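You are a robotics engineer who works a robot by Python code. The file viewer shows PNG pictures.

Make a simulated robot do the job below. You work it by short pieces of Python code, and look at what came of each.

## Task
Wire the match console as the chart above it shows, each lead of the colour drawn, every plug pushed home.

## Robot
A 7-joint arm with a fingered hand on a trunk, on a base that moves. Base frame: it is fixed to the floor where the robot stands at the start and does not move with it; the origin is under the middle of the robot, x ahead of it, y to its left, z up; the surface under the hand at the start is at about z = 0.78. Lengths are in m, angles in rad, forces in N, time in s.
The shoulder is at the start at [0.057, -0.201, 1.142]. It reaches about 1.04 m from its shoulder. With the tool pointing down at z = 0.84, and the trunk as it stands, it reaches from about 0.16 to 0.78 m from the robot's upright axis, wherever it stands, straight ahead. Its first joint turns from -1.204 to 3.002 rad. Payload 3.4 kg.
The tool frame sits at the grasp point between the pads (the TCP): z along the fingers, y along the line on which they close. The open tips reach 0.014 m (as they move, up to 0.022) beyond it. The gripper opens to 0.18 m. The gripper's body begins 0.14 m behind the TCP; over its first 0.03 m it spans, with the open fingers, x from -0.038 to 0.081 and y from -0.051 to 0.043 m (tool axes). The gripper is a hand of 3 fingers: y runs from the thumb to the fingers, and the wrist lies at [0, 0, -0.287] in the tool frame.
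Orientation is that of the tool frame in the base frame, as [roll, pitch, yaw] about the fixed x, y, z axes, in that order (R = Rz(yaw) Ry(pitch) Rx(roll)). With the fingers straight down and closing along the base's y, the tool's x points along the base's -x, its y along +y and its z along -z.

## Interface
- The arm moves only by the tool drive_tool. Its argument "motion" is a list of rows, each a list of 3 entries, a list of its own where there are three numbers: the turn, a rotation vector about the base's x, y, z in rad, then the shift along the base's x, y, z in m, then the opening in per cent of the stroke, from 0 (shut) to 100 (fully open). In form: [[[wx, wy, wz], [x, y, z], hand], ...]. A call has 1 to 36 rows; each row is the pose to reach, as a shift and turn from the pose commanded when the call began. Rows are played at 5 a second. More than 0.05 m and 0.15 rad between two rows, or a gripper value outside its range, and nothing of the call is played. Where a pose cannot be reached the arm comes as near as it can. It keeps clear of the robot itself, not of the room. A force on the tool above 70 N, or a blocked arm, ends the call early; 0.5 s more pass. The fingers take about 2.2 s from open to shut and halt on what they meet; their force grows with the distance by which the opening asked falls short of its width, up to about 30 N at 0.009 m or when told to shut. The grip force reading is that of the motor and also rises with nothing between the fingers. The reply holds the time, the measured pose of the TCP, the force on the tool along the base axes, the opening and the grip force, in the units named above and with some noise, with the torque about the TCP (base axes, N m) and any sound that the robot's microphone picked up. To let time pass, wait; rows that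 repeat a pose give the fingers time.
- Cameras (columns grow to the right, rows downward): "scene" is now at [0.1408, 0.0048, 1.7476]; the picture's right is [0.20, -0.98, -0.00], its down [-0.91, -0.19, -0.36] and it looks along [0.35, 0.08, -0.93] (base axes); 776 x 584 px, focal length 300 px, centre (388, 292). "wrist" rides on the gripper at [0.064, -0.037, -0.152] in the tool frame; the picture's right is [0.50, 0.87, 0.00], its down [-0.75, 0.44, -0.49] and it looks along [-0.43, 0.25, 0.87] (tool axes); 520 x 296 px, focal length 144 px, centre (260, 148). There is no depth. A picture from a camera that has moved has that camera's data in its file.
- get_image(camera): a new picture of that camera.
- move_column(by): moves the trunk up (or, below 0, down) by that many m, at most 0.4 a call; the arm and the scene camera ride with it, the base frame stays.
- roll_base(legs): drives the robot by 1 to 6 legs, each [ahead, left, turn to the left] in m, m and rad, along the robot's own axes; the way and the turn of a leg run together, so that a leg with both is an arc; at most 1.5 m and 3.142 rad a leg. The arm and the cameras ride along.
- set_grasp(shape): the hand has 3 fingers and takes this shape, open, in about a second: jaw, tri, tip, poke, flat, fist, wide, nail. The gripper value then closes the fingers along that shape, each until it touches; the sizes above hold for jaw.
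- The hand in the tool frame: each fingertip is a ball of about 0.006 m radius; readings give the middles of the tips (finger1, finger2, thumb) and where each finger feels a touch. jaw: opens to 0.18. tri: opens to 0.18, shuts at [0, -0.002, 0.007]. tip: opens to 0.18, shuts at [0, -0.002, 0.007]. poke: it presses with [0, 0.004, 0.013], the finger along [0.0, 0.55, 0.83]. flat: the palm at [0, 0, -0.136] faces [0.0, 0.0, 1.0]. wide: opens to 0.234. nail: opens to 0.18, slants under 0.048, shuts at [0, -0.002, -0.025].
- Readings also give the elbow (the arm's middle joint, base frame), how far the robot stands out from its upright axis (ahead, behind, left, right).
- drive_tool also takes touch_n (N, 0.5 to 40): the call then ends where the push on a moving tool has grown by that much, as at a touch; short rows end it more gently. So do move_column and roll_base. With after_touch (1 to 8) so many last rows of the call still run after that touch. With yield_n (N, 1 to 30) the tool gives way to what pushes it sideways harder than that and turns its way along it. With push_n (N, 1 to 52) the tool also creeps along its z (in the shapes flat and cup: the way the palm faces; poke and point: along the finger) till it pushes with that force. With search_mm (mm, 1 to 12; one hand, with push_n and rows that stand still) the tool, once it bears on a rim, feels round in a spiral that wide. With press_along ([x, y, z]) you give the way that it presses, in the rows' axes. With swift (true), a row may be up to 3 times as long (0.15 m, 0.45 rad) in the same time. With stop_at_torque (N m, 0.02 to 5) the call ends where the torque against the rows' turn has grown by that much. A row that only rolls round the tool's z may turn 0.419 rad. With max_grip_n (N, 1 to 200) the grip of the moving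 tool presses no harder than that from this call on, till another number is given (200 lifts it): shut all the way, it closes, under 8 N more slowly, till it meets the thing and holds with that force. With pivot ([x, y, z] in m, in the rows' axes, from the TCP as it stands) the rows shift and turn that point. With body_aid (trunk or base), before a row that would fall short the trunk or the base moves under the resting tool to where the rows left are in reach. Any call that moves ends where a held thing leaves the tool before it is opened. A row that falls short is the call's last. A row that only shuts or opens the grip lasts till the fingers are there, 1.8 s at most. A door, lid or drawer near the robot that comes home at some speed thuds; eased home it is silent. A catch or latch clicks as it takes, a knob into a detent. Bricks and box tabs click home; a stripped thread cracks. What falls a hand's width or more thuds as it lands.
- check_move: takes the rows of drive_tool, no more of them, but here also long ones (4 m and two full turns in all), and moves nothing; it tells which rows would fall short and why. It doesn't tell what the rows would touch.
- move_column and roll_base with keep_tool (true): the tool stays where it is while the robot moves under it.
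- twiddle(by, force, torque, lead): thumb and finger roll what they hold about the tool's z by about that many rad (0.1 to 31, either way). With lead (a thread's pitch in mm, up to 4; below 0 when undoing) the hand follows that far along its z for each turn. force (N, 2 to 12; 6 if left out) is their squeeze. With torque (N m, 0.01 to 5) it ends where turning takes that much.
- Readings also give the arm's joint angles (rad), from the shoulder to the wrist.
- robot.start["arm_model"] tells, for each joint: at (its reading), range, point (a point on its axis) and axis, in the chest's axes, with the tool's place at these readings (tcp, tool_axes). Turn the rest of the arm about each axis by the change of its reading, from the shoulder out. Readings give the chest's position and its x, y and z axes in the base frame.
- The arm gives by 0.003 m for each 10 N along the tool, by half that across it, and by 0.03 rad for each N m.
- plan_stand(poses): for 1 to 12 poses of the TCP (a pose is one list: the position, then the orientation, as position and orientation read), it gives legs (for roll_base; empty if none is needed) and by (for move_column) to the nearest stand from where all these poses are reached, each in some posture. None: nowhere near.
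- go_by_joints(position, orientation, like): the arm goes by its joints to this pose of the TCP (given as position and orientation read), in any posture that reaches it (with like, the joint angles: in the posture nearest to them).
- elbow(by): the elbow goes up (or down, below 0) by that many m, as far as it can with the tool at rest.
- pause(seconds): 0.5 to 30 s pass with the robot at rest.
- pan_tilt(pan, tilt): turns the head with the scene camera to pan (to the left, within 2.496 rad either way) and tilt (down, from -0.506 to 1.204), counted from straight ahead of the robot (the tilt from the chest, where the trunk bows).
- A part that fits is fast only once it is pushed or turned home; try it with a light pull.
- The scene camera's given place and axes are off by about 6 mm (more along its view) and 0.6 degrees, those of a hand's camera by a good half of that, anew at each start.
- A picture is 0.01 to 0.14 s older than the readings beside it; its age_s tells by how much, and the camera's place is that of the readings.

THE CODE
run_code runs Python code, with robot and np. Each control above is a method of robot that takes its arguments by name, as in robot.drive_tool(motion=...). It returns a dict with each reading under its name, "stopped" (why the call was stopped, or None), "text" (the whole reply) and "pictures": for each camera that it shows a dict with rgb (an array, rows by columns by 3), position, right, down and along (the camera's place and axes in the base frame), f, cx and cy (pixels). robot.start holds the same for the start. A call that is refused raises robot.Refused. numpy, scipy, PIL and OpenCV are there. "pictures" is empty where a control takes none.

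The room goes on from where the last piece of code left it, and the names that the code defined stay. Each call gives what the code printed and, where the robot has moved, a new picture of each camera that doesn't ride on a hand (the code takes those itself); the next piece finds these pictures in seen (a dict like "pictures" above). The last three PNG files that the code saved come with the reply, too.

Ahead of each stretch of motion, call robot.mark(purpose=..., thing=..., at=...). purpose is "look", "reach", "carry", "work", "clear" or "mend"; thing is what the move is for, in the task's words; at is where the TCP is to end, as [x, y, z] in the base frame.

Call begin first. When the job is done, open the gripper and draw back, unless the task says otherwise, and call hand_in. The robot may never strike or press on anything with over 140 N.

Request:
begin()

```text
The code runs in /workdir/runs/start0.
t: 0.0
position: [0.402, -0.1877, 1.1622]
orientation: [3.14, -0.002, 3.141]
force: [0.4, 0.1, -0.3]
ft_torque: [-0.02, 0.01, 0.01]
gripper_width: 0.1799
finger_force: 0.0
shape: jaw
fingertips: [[0.0829, 0.0486, 0.0079], [-0.0833, 0.0485, 0.0068], [0.0003, -0.096, 0.0065]]
joint angles: [0.045, 2.567, 0.407, 1.885, -0.564, 1.449, 2.08]
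elbow: [0.1111, -0.4, 1.4704]
trunk travel left (down, up): [-0.25, 0.292]
robot x, y, heading: [0.0008, -0.0002, -0.001]
stands out: [0.495, 0.256, 0.239, 0.489]
chest position: [0.0391, -0.0039, 1.1445]
chest axes: [[0.992, 0.0005, -0.126], [0.0, 1.0, 0.0041], [0.126, -0.004, 0.992]]
head pan, tilt: [0.204, 1.197]
at 0 s; pictures: scene
```

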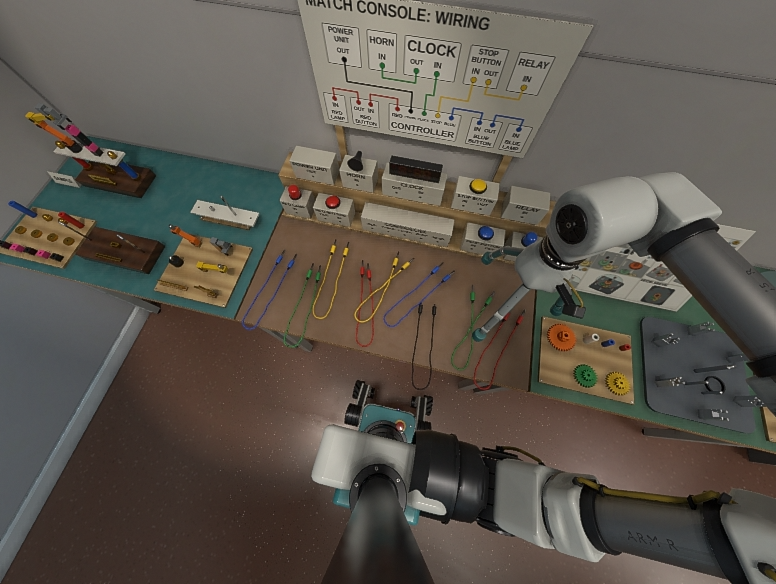

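```python
import numpy as np, cv2, json
from PIL import Image
print(robot.start.keys())
print(robot.start['arm_model'])
s=robot.get_image(camera='scene'); print(s.keys()); 
print(s['text'])
p=s['pictures']['scene']; print({k:v for k,v in p.items() if k!='rgb'})
def crop(rgb,x0,y0,x1,y1,k,name):
    im=Image.fromarray(rgb[y0:y1,x0:x1]).resize((int((x1-x0)*k),int((y1-y0)*k)),Image.BICUBIC); im.save(name)
crop(p['rgb'],290,0,600,170,4,'a.png')
crop(p['rgb'],230,130,570,400,4,'b.png')
w=robot.get_image(camera='wrist'); pw=w['pictures']['wrist']; print({k:v for k,v in pw.items() if k!='rgb'})
crop(pw['rgb'],0,0,520,296,2,'c.png')
```

```text
dict_keys(['stopped', 'text', 't', 'position', 'orientation', 'force', 'ft_torque', 'gripper_width', 'finger_force', 'shape', 'fingertips', 'joint angles', 'elbow', 'trunk travel left (down, up)', 'robot x, y, heading', 'stands out', 'chest position', 'chest axes', 'head pan, tilt', 'pictures', 'arm_model'])
{'at': [0.0452, 2.56703, 0.40736, 1.88443, -0.56426, 1.44793, 2.08043], 'range': [[-1.15192, 2.96706], [-0.40143, 2.56563], [-2.56563, 2.56563], [0.03491, 2.51327], [-2.86234, 2.86234], [-2.00713, 2.00713], [-3.00197, 3.00197]], 'point': [[0.0171, -0.1214, 0.0008], [0.0171, -0.1963, 0.0011], [0.0124, -0.2587, 0.0982], [0.0307, -0.3934, 0.3329], [0.138, -0.3517, 0.3595], [0.3173, -0.177, 0.3515], [0.3243, -0.1773, 0.2969]], 'axis': [[-0.0005, -1.0, 0.004], [-0.9989, 0.0003, -0.0475], [-0.0402, -0.54, 0.8407], [-0.4191, 0.7729, 0.4765], [0.8752, 0.4835, -0.0145], [-0.4833, 0.8729, -0.0676], [0.1272, -0.0064, -0.9919]], 'slides': [False, False, False, False, False, False, False], 'tcp': [0.3538, -0.1788, 0.0666], 'tool_axes': [[-0.9919, -0.0002, -0.1272], [0.0006, 1.0, -0.0064], [0.1272, -0.0064, -0.9919]]}
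dict_keys(['stopped', 'text', 'taken', 'pictures'])
taken
{'position': array([0.1408, 0.0048, 1.7476]), 'right': array([ 0.2033, -0.9791, -0.0045]), 'down': array([-0.9125, -0.1879, -0.3633]), 'along': array([ 0.3549,  0.0779, -0.9317]), 'f': 300.4, 'cx': 388.0, 'cy': 292.0, 'age_s': 0.019}
{'position': array([ 0.3385, -0.2245,  1.315 ]), 'right': array([-0.5   ,  0.866 ,  0.0026]), 'down': array([0.7543, 0.434 , 0.4926]), 'along': array([ 0.4255,  0.2482, -0.8702]), 'f': 144.3, 'cx': 260.0, 'cy': 148.0, 'age_s': 0.047}
at 0 s; pictures: a.png, b.png, c.png
```

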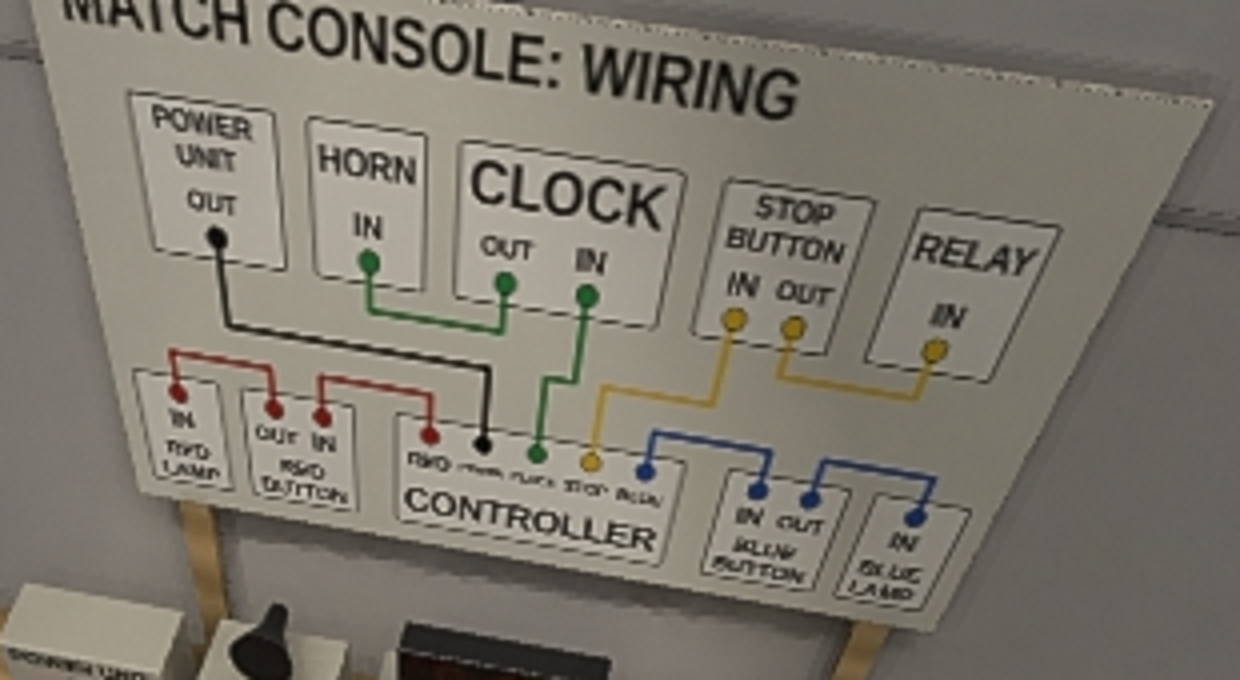

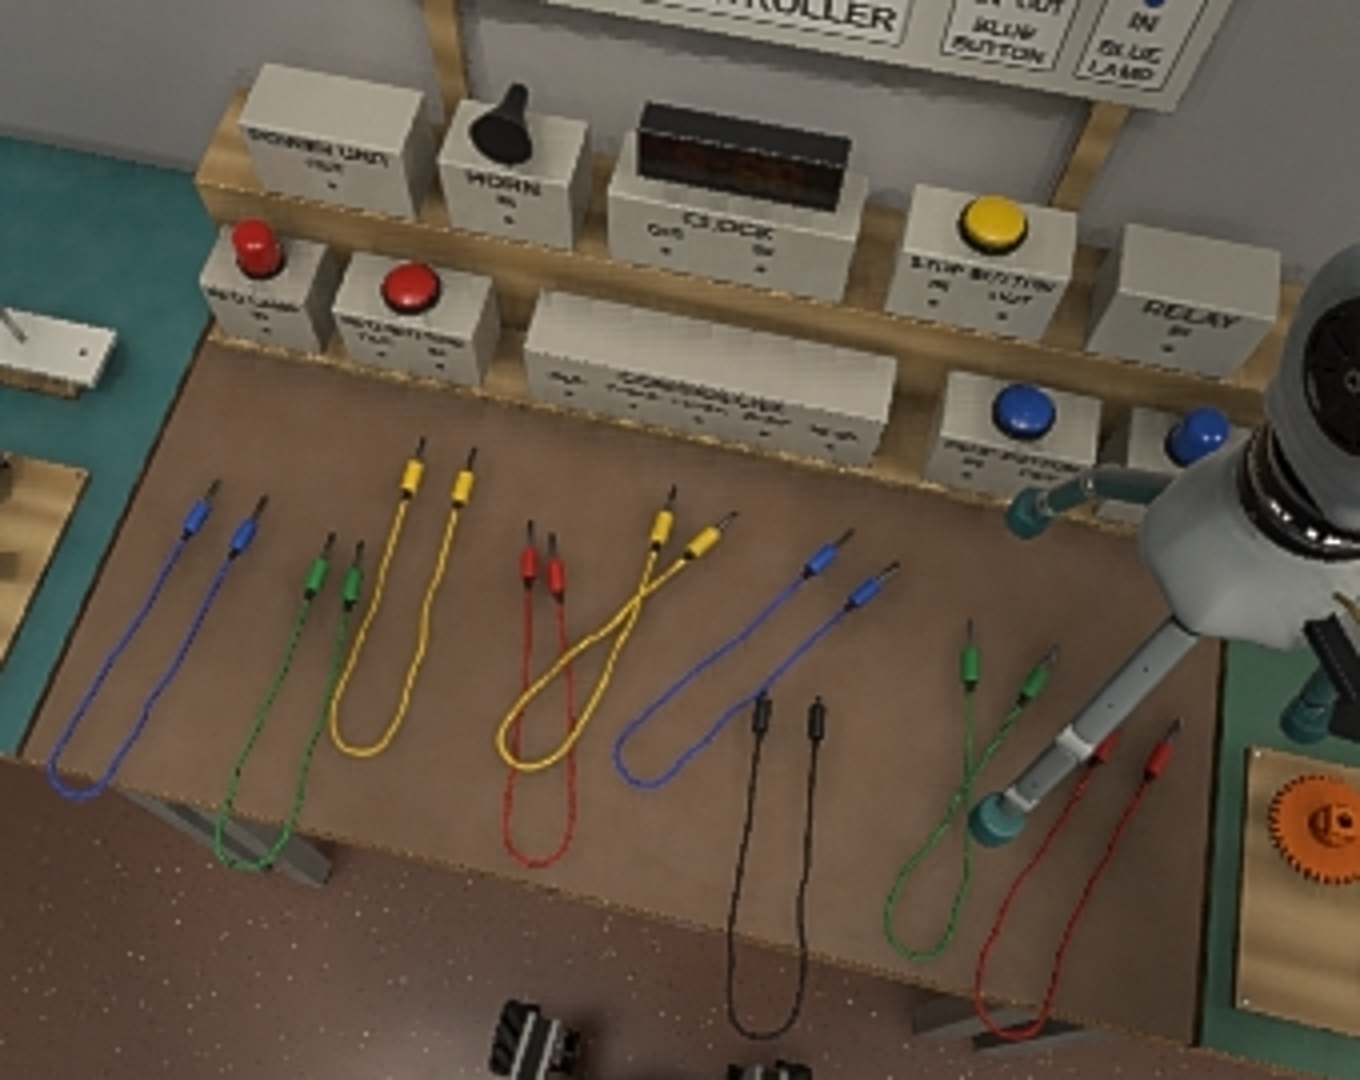

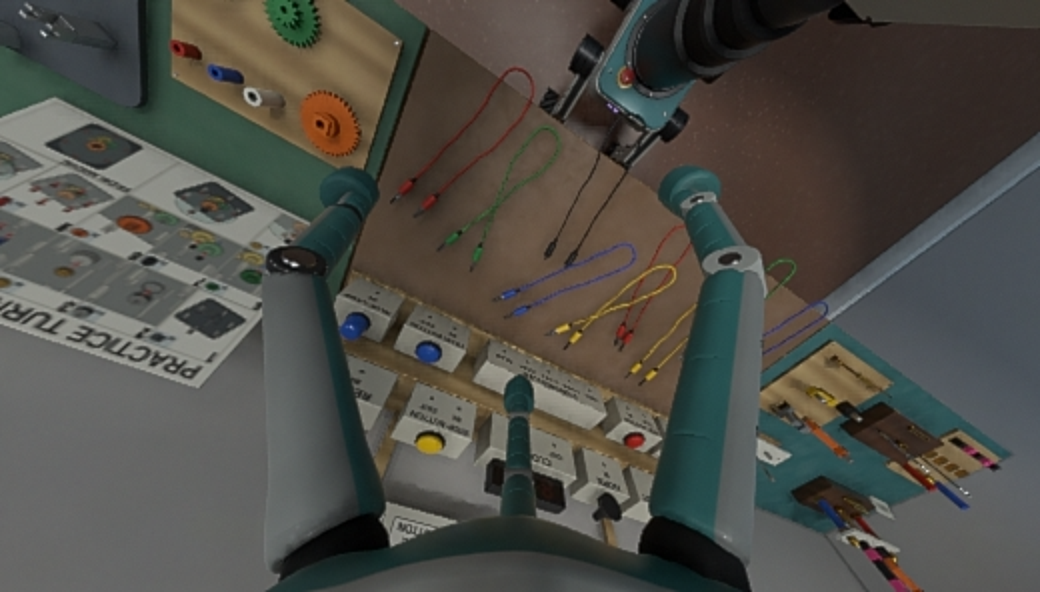

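```python
import time
from scipy.spatial.transform import Rotation as Rot
def grab(cam,n=6):
    acc=None; P=[]
    for i in range(n):
        p=robot.get_image(camera=cam)['pictures'][cam]
        a=p['rgb'].astype(np.float32); acc=a if acc is None else acc+a; P.append(p)
    q=dict(p); q['rgb']=np.clip(acc/n,0,255).astype(np.uint8); q['f32']=acc/n
    for k in ('position','right','down','along'): q[k]=np.mean([np.array(x[k]) for x in P],0)
    return q
def proj(p,X):
    X=np.asarray(X,float); d=X-p['position']
    z=d@p['along']; return np.stack([p['cx']+p['f']*(d@p['right'])/z, p['cy']+p['f']*(d@p['down'])/z],-1)
def ray(p,u,v):
    d=p['along']+p['right']*(u-p['cx'])/p['f']+p['down']*(v-p['cy'])/p['f']; return d/np.linalg.norm(d)
def hit(p,u,v,val,ax=2):
    d=ray(p,u,v); return p['position']+d*(val-p['position'][ax])/d[ax]
def ortho(p,o,ex,ey,w,h,res):
    # picture of plane: pixel (c,r) -> o+ex*c*res+ey*r*res
    c,r=np.meshgrid(np.arange(int(w/res)),np.arange(int(h/res)))
    X=np.array(o)+c[...,None]*res*np.array(ex)+r[...,None]*res*np.array(ey)
    uv=proj(p,X).astype(np.float32)
    return cv2.remap(p['rgb'],uv[...,0]-0.5,uv[...,1]-0.5,cv2.INTER_CUBIC)
def topview(p,z=0.786,x0=0.75,y0=0.55,w=1.1,h=0.55,res=0.0008,name='a.png',grid=0.1):
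    im=ortho(p,[x0,y0,z],[0,-1,0],[-1,0,0],w,h,res).copy()
    for y in np.arange(np.ceil((y0-w)/grid)*grid,y0,grid):
        c=int((y0-y)/res); cv2.line(im,(c,0),(c,10),(255,255,255),1); cv2.putText(im,'%.2f'%y,(c-18,24),0,0.45,(255,255,255),1)
    for x in np.arange(np.ceil((x0-h)/grid)*grid,x0,grid):
        r=int((x0-x)/res); cv2.line(im,(0,r),(10,r),(255,255,255),1); cv2.putText(im,'%.2f'%x,(12,r+5),0,0.45,(255,255,255),1)
    Image.fromarray(im).save(name); return im
t0=time.time(); S0=grab('scene',12); W0=grab('wrist',12); print(time.time()-t0)
topview(S0,x0=0.85,y0=0.6,w=1.2,h=0.7)
crop(S0['rgb'],270,135,420,245,9,'b.png')
crop(S0['rgb'],410,160,560,270,9,'c.png')
```

```text
13.575849533081055
at 0 s; pictures: a.png, b.png, c.png
```

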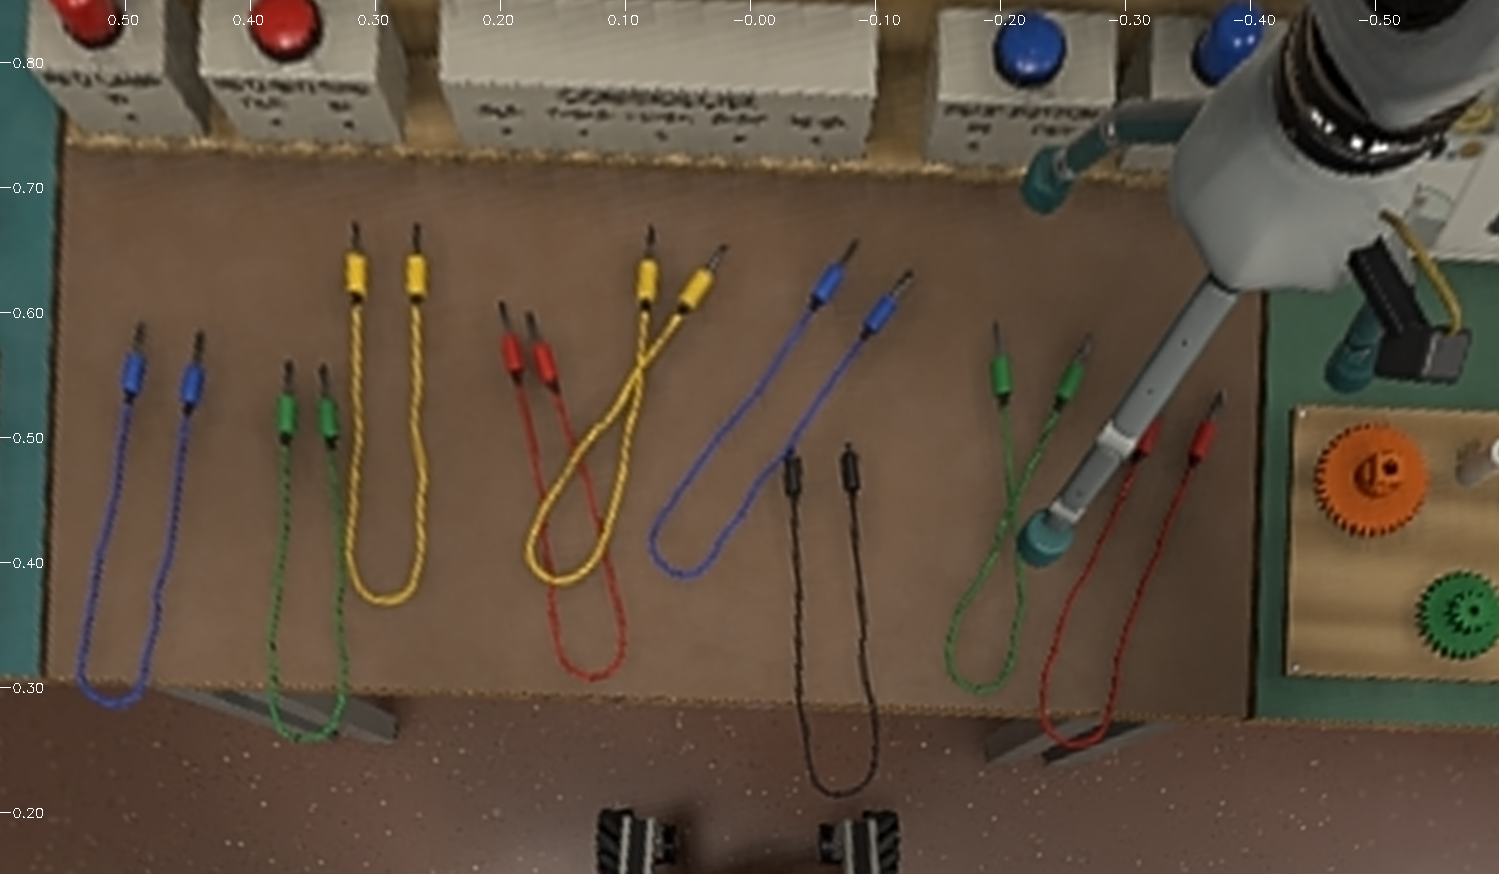

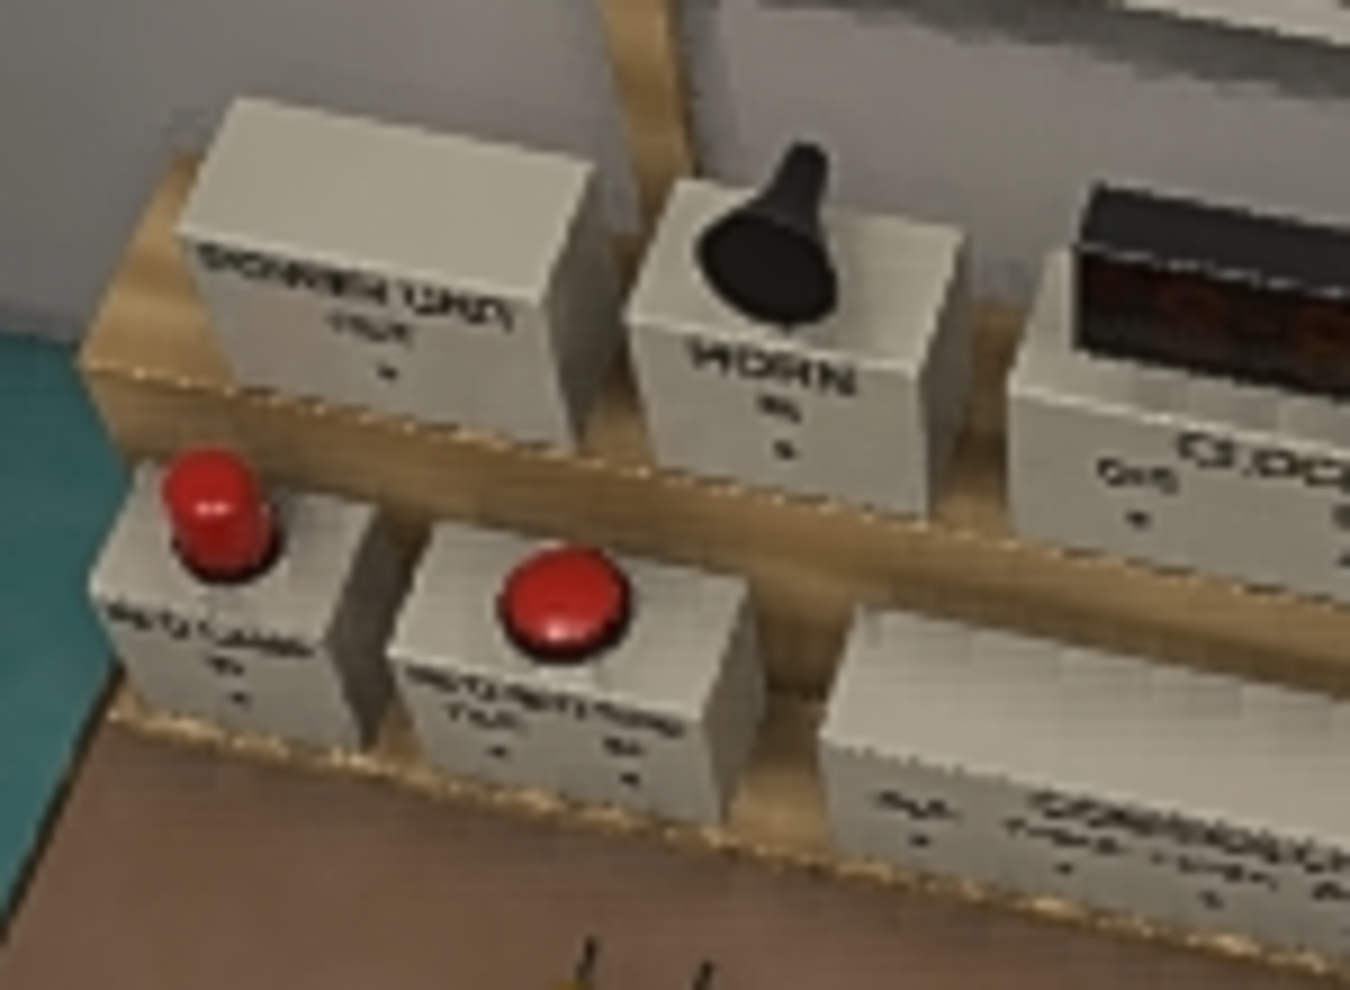

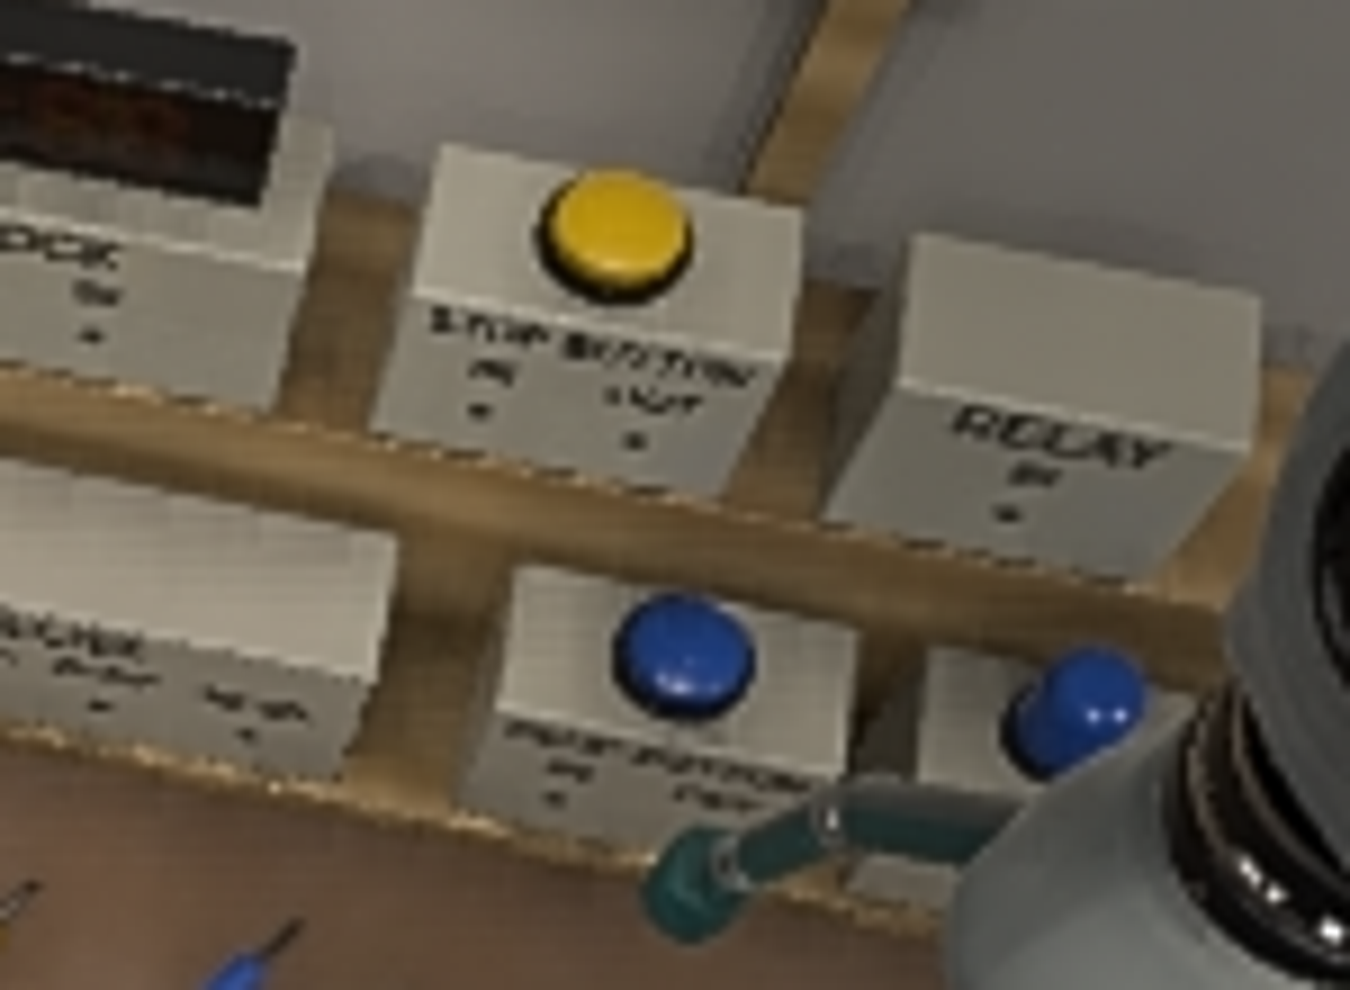

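```python
def cropg(rgb,x0,y0,x1,y1,k,name,step=10,marks=None,gain=1.0):
    im=cv2.resize(np.clip(rgb[y0:y1,x0:x1].astype(np.float32)*gain,0,255).astype(np.uint8),None,fx=k,fy=k,interpolation=cv2.INTER_CUBIC).copy()
    for x in range((x0//step+1)*step,x1,step):
        c=int((x-x0)*k); cv2.line(im,(c,0),(c,8),(255,255,0),1); cv2.putText(im,str(x),(c-12,20),0,0.4,(255,255,0),1)
    for y in range((y0//step+1)*step,y1,step):
        r=int((y-y0)*k); cv2.line(im,(0,r),(8,r),(255,255,0),1); cv2.putText(im,str(y),(10,r+4),0,0.4,(255,255,0),1)
    if marks is not None:
        for (u,v) in marks:
            cv2.drawMarker(im,(int((u-x0)*k),int((v-y0)*k)),(255,0,255),cv2.MARKER_CROSS,9,1)
    Image.fromarray(im).save(name)
cropg(W0['rgb'],150,110,350,270,7,'a.png',gain=1.4)
cropg(S0['rgb'],460,230,600,350,9,'b.png',gain=1.4)
cropg(W0['rgb'],110,60,410,296,4,'c.png',gain=1.6,step=20)
```

```text
at 0 s; pictures: a.png, b.png, c.png
```

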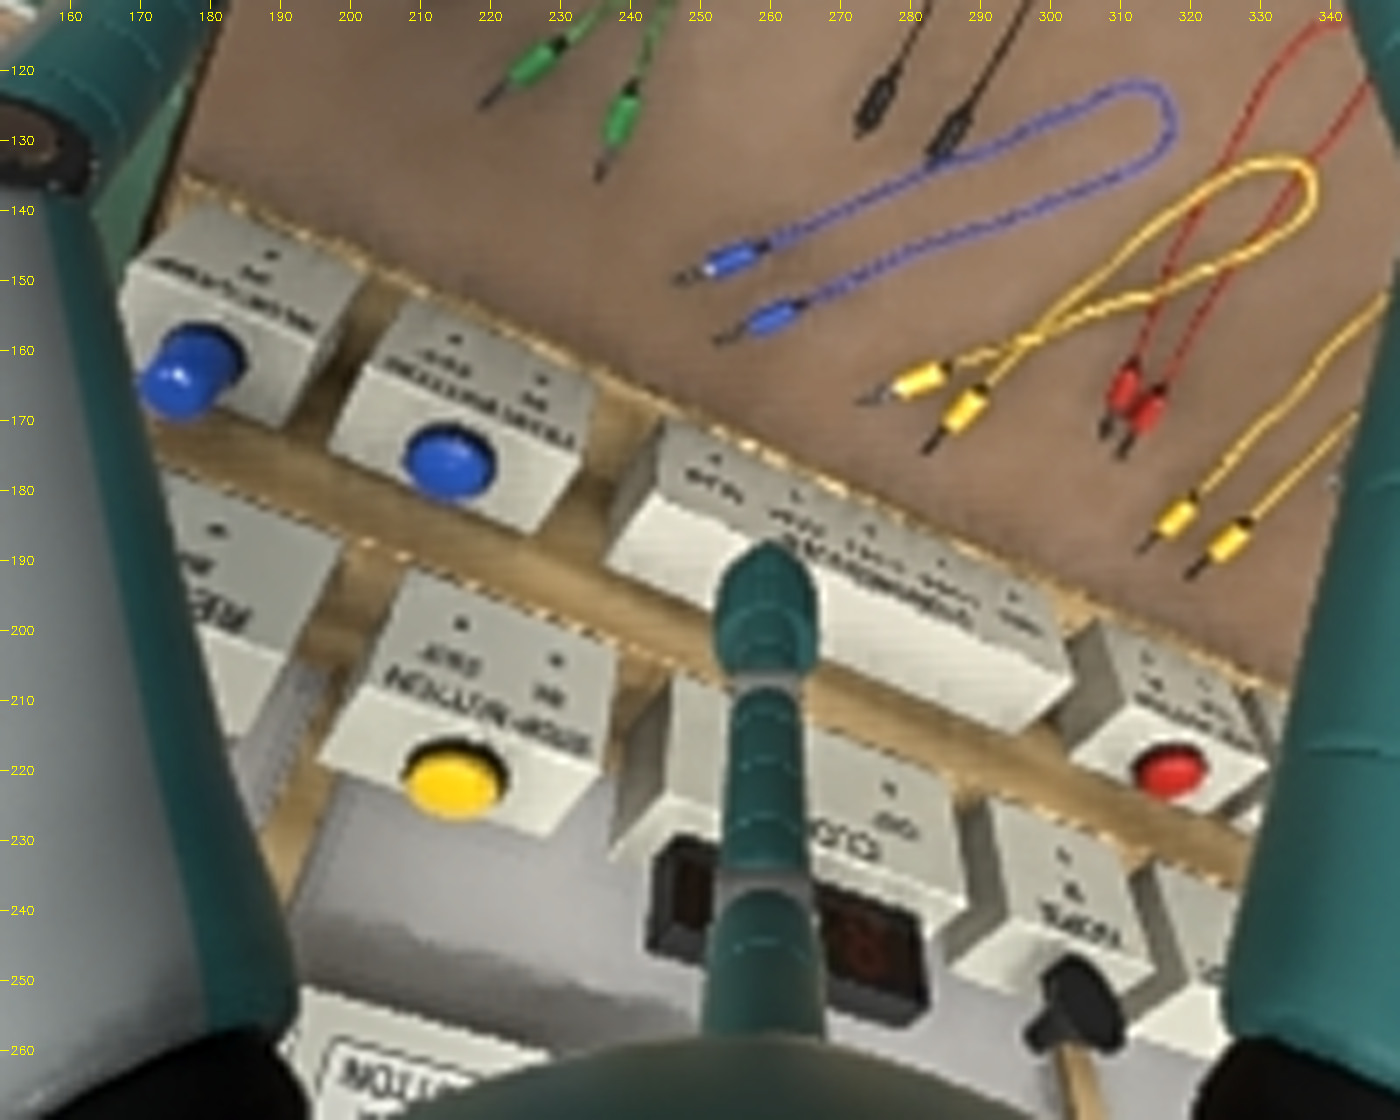

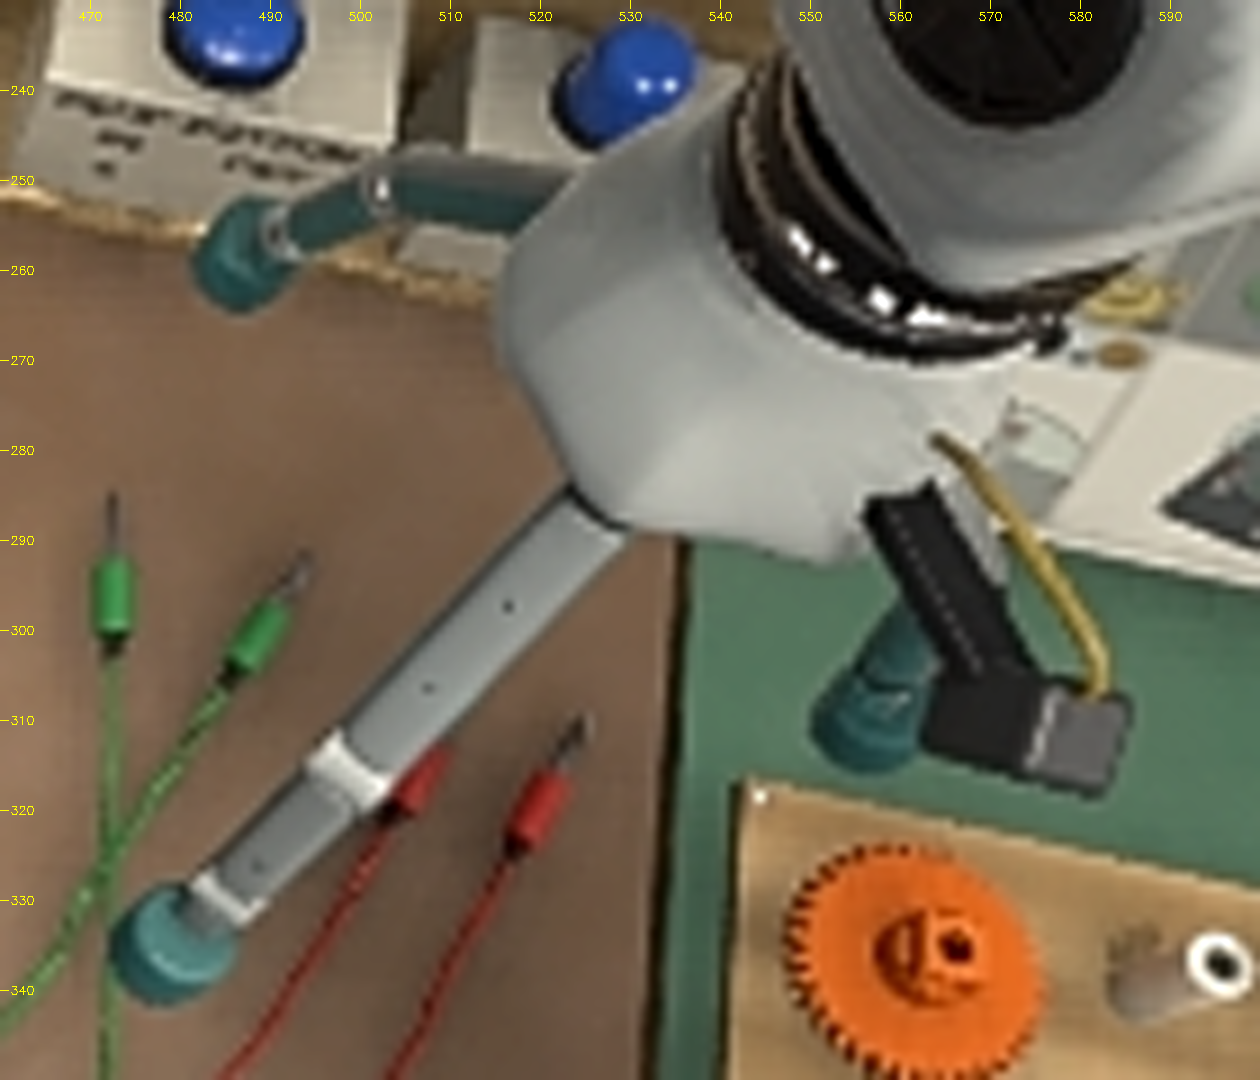

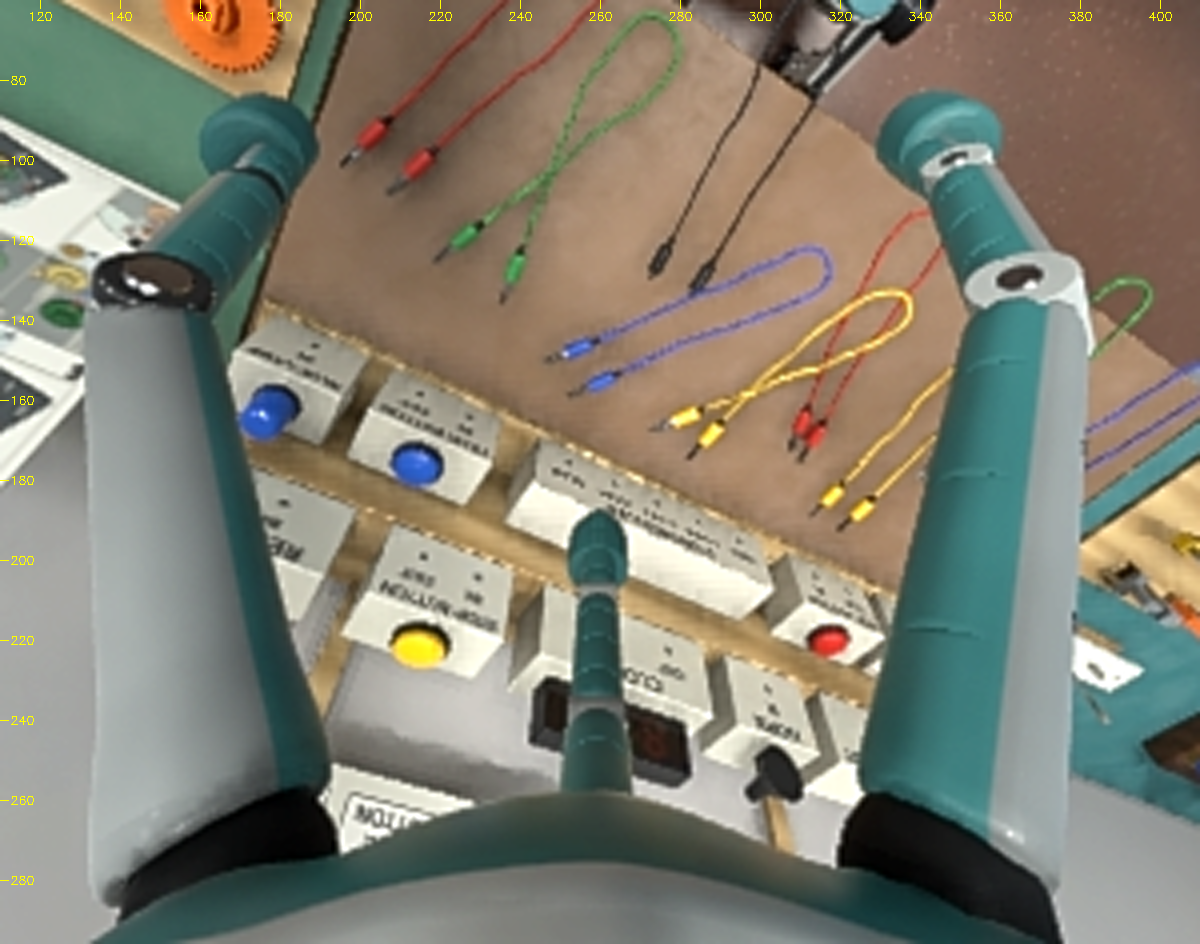

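```python
def refine_dark(p,u,v,r=2):
    g=p['f32'].mean(2); iu,iv=int(u),int(v)
    win=g[iv-r:iv+r+1,iu-r:iu+r+1]
    j,i=np.unravel_index(np.argmin(win),win.shape); iu=iu-r+i; iv=iv-r+j
    win=g[iv-1:iv+2,iu-1:iu+2]; bg=np.median(g[iv-2:iv+3,iu-2:iu+3]); w=np.clip(bg-win,0,None)
    yy,xx=np.mgrid[-1:2,-1:2]
    return iu+0.5+(w*xx).sum()/w.sum(), iv+0.5+(w*yy).sum()/w.sum()
sS={'PWR':(313.1,176.3),'HORN':(357.2,185.0),'CLK_OUT':(396.6,192.7),'RL':(296.4,212.6),'RB_OUT':(325.3,218.4),'RB_IN':(340,221.4),'C_RED':(372.2,228.2),'C_PWR':(388.1,231.6),'C_CLK':(404.7,234.8),'CLK_IN':(420.2,197.2),'ST_IN':(463.3,205.7),'ST_OUT':(480.6,209),'RELAY':(522,217.1),'C_STOP':(421.1,238.4),'C_BLUE':(437.6,241.8),'BB_IN':(471.7,248.7)}
sW={'BL':(188.7,146.4),'BB_OUT':(215,158.3),'BB_IN':(227.3,164.3),'C_BLUE':(252.1,175.4),'C_STOP':(263.6,180.9),'C_CLK':(274.3,185.9),'C_PWR':(284.6,190.4),'C_RED':(294.9,195.3),'RB_IN':(313.9,204),'RB_OUT':(322.1,207.9),'RELAY':(181,185.7),'ST_OUT':(216,199.1),'ST_IN':(229.4,204.3),'CLK_OUT':(277,222.6),'HORN':(301.9,232.3)}
sS={k:refine_dark(S0,*v,r=1) for k,v in sS.items()}; sW={k:refine_dark(W0,*v,r=1) for k,v in sW.items()}
def tri(obs):
    A=np.zeros((3,3)); b=np.zeros(3)
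    for p,(u,v) in obs:
        d=ray(p,u,v); M=np.eye(3)-np.outer(d,d); A+=M; b+=M@p['position']
    X=np.linalg.solve(A,b); return X,[np.round(proj(p,X)-np.array(uv),2) for p,uv in obs]
np.set_printoptions(precision=4,suppress=True,linewidth=160)
for k in sS:
    if k in sW: print(k,*tri([(S0,sS[k]),(W0,sW[k])]))
def blobs(p,col):
    f=p['f32']; R,G,B=f[...,0],f[...,1],f[...,2]
    m={'y':(R-B>90)&(G-B>70),'b':(B-R>40),'g':(G-R>25)&(G-B>25),'r':(R-G>70)&(G-B<25)}[col]
    m=cv2.morphologyEx(m.astype(np.uint8),cv2.MORPH_OPEN,np.ones((3,3),np.uint8))
    n,l,st,c=cv2.connectedComponentsWithStats(m)
    return [(c[i]+0.5,st[i,4]) for i in range(1,n) if st[i,4]<90]
for col in 'ybgr':
    for c,a in blobs(S0,col):
        X=hit(S0,*c,0.787)
        if 0.3<X[0]<0.7 and -0.4<X[1]<0.55:
            uv=proj(W0,X); cand=[(np.linalg.norm(cw-uv),cw) for cw,_ in blobs(W0,col)]
            d,cw=min(cand,key=lambda t:t[0])
            print(col,c,a,X, tri([(S0,c),(W0,cw)]) if d<5 else None)
```

```text
HORN [0.7932 0.2486 0.9507] [array([-0.25,  0.55]), array([-0.28,  0.38])]
CLK_OUT [0.7877 0.1154 0.9519] [array([-0.28,  0.5 ]), array([-0.3 ,  0.35])]
RB_OUT [0.7242 0.363  0.8265] [array([-0.14,  0.52]), array([-0.2 ,  0.33])]
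RB_IN [0.7218 0.3071 0.828 ] [array([-0.11,  0.42]), array([-0.17,  0.27])]
C_RED [0.7177 0.1864 0.8293] [array([-0.03,  0.15]), array([-0.07,  0.1 ])]
C_PWR [0.7169 0.1277 0.8278] [array([-0.07,  0.22]), array([-0.11,  0.15])]
C_CLK [0.7131 0.068  0.8311] [array([-0.02,  0.09]), array([-0.05,  0.06])]
ST_IN [ 0.7735 -0.1022  0.9598] [array([-0.46,  0.52]), array([-0.48,  0.37])]
ST_OUT [ 0.77   -0.1558  0.962 ] [array([-0.57,  0.54]), array([-0.59,  0.39])]
RELAY [ 0.757  -0.2796  0.9721] [array([-1.12,  0.63]), array([-1.2 ,  0.43])]
C_STOP [0.709  0.0094 0.8346] [array([0.01, 0.01]), array([-0.01,  0.  ])]
C_BLUE [ 0.7049 -0.0497  0.8386] [array([0.01, 0.02]), array([-0.01,  0.01])]
BB_IN [ 0.6949 -0.1665  0.8483] [array([ 0.02, -0.  ]), array([ 0.  , -0.01])]
y [333.0714 249.0714] 21 [0.6306 0.3149 0.787 ] None
y [345.94 251.42] 25 [0.6306 0.2666 0.787 ] None
y [395.5 262. ] 24 [0.6247 0.0823 0.787 ] None
y [405.9091 265.3636] 22 [0.619  0.0434 0.787 ] None
b [279.4524 258.9286] 21 [0.553 0.493 0.787] None
b [291. 264.] 14 [0.5419 0.4459 0.787 ] None
b [435. 270.] 14 [ 0.6218 -0.0604  0.787 ] None
g [309.0714 274.0714] 21 [0.517  0.3709 0.787 ] None
g [318.  276.5] 24 [0.5143 0.3374 0.787 ] None
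g [472.8846 296.5   ] 26 [ 0.5489 -0.2015  0.787 ] (array([ 0.5379, -0.1946,  0.8199]), [array([ 0.13, -0.82]), array([ 0.3, -0.7])])
g [488.5476 301.0714] 21 [ 0.5431 -0.2551  0.787 ] None
r [362.5 271. ] 18 [0.5665 0.1895 0.787 ] None
r [369.0652 273.8913] 23 [0.5602 0.1642 0.787 ] None
at 0 s; pictures: none, as the robot has not moved
```

```python
LOG=[]; VIEWS=[]
def Rof(o): return Rot.from_euler('xyz',o).as_matrix()
def show(r,keys=('t','position','orientation','force','ft_torque','gripper_width','finger_force','fingertips','joint angles')):
    print('stopped:',r['stopped']); 
    for k in keys:
        if k in r: print(' ',k,r[k])
    extra=[k for k in r if k not in robot.start and k not in('pictures',)]
    for k in extra: print('  +',k,r[k])
CMD={'p':np.array(robot.start['position']),'R':Rof(robot.start['orientation']),'g':100.0}
LAST=robot.start
def Rtool(yaw=0,tilt=0,roll=0):
    # fingers down; yaw about base z; tilt>0 leans the fingers forward (the wrist back)
    R0=np.array([[-1,0,0],[0,1,0],[0,0,-1.]])
    return Rot.from_euler('z',yaw).as_matrix()@Rot.from_euler('x',roll).as_matrix()@Rot.from_euler('y',-tilt).as_matrix()@R0
def snap(tag,n=4,cams=('scene','wrist')):
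    d={'tag':tag,'r':{k:v for k,v in LAST.items() if k!='pictures'}}
    for c in cams: d[c]=grab(c,n)
    VIEWS.append(d); return d
VIEWS.append({'tag':'start','r':{k:v for k,v in robot.start.items() if k!='pictures'},'scene':S0,'wrist':W0})
def rows_line(p,R,g,step=0.04,rstep=0.12,ease=True,nmin=1):
    dp=np.array(p)-CMD['p']; w=Rot.from_matrix(R@CMD['R'].T).as_rotvec()
    k=1.5 if ease else 1
    n=int(max(nmin,np.ceil(k*np.linalg.norm(dp)/step),np.ceil(k*np.linalg.norm(w)/rstep)))
    rows=[]
    for i in range(1,n+1):
        s=i/n
        if ease: s=s*s*(3-2*s)
        rows.append([list(w*s),list(dp*s),float(CMD['g']+(g-CMD['g'])*i/n)])
    return rows
def drive(rows,**kw):
    global LAST
    rows=[[[float(a) for a in w],[float(a) for a in d],float(g)] for w,d,g in rows]
    r=robot.drive_tool(motion=rows,**kw); LAST=r; LOG.append((rows,kw,{k:v for k,v in r.items() if k!='pictures'}))
    w,d,g=rows[-1]
    if r['stopped'] is None and not any(k in kw for k in('push_n','yield_n','search_mm','pivot')):
        CMD['p']=CMD['p']+np.array(d); CMD['R']=Rot.from_rotvec(w).as_matrix()@CMD['R']
    else:
        CMD['p']=np.array(r['position']); CMD['R']=Rof(r['orientation'])
    CMD['g']=g
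    return r
tgt=np.array([0.60,-0.05,0.93]); Rt=Rtool(np.radians(-32))
rows=rows_line(tgt,Rt,26.5,step=0.045)
print(robot.check_move(motion=[[[float(a) for a in w],[float(a) for a in d],g] for w,d,g in rows])['text'])
robot.mark(purpose='reach',thing='blue lead, first plug',at=[0.62,-0.06,0.79])
r=robot.set_grasp(shape='nail'); LAST=r; print(r['text'])
r=drive(rows); print(r['text'])
v=snap('hover1',6)
cropg(v['wrist']['rgb'],60,0,460,296,3.5,'a.png',gain=1.4,step=20)
cropg(v['scene']['rgb'],370,150,570,330,6,'b.png',gain=1.4)
```

```text
would fall short: row 9, 10, 11, 12 (row 9: joint 1, 2, 7 at its end (1 is at the shoulder); short by 0.012 m and 0.017 rad; another posture of the arm reaches the last pose; with body_aid the robot looks for a place from which the rows are in reach)
fingertips at the last pose, as now bent (base frame): [[0.554, 0.035, 0.924], [0.695, -0.053, 0.924], [0.548, -0.131, 0.924]]
t: 0.9
position: [0.4019, -0.1879, 1.1619]
orientation: [3.139, -0.002, 3.141]
force: [-0.1, 0.4, -0.1]
ft_torque: [-0.03, 0.0, 0.01]
gripper_width: 0.1799
finger_force: 0.0
shape: nail
fingertips: [[0.0829, 0.0486, 0.0079], [-0.0833, 0.0485, 0.0068], [0.0003, -0.096, 0.0065]]
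joint angles: [0.045, 2.566, 0.407, 1.885, -0.564, 1.449, 2.08]
elbow: [0.1105, -0.3994, 1.4674]
trunk travel left (down, up): [-0.25, 0.292]
robot x, y, heading: [0.0008, -0.0002, -0.001]
stands out: [0.494, 0.256, 0.239, 0.489]
chest position: [0.0391, -0.004, 1.1445]
chest axes: [[0.992, 0.0005, -0.126], [0.0, 1.0, 0.0041], [0.126, -0.0041, 0.992]]
head pan, tilt: [0.204, 1.197]
t: 4.3
position: [0.5604, -0.0768, 0.9744]
orientation: [-3.141, 0.002, 2.693]
force: [-0.1, -0.5, 0.1]
ft_torque: [0.01, 0.02, 0.02]
gripper_width: 0.0813
finger_force: 0.0
shape: nail
fingertips: [[0.041, 0.0238, 0.0065], [-0.0408, 0.0229, 0.0065], [0.0002, -0.0465, 0.0065]]
joint angles: [-1.007, 2.583, 1.258, 1.559, -1.208, 1.51, 2.951]
elbow: [0.3705, -0.3792, 1.2786]
out of reach, approached as far as the arm can: row 9 (row 9: joint 1, 2, 7 at its end (1 is at the shoulder); short by 0.012 m and 0.017 rad)
joints allow a turn about the tool's z of: [0.0, -5.934]
trunk travel left (down, up): [-0.25, 0.292]
robot x, y, heading: [0.0008, -0.0002, -0.001]
stands out: [0.663, 0.256, 0.239, 0.465]
chest position: [0.042, -0.0035, 1.1417]
chest axes: [[0.9916, 0.0005, -0.1294], [0.0, 1.0, 0.0036], [0.1294, -0.0035, 0.9916]]
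head pan, tilt: [0.204, 1.197]
at 4 s; pictures: scene, a.png, b.png
```

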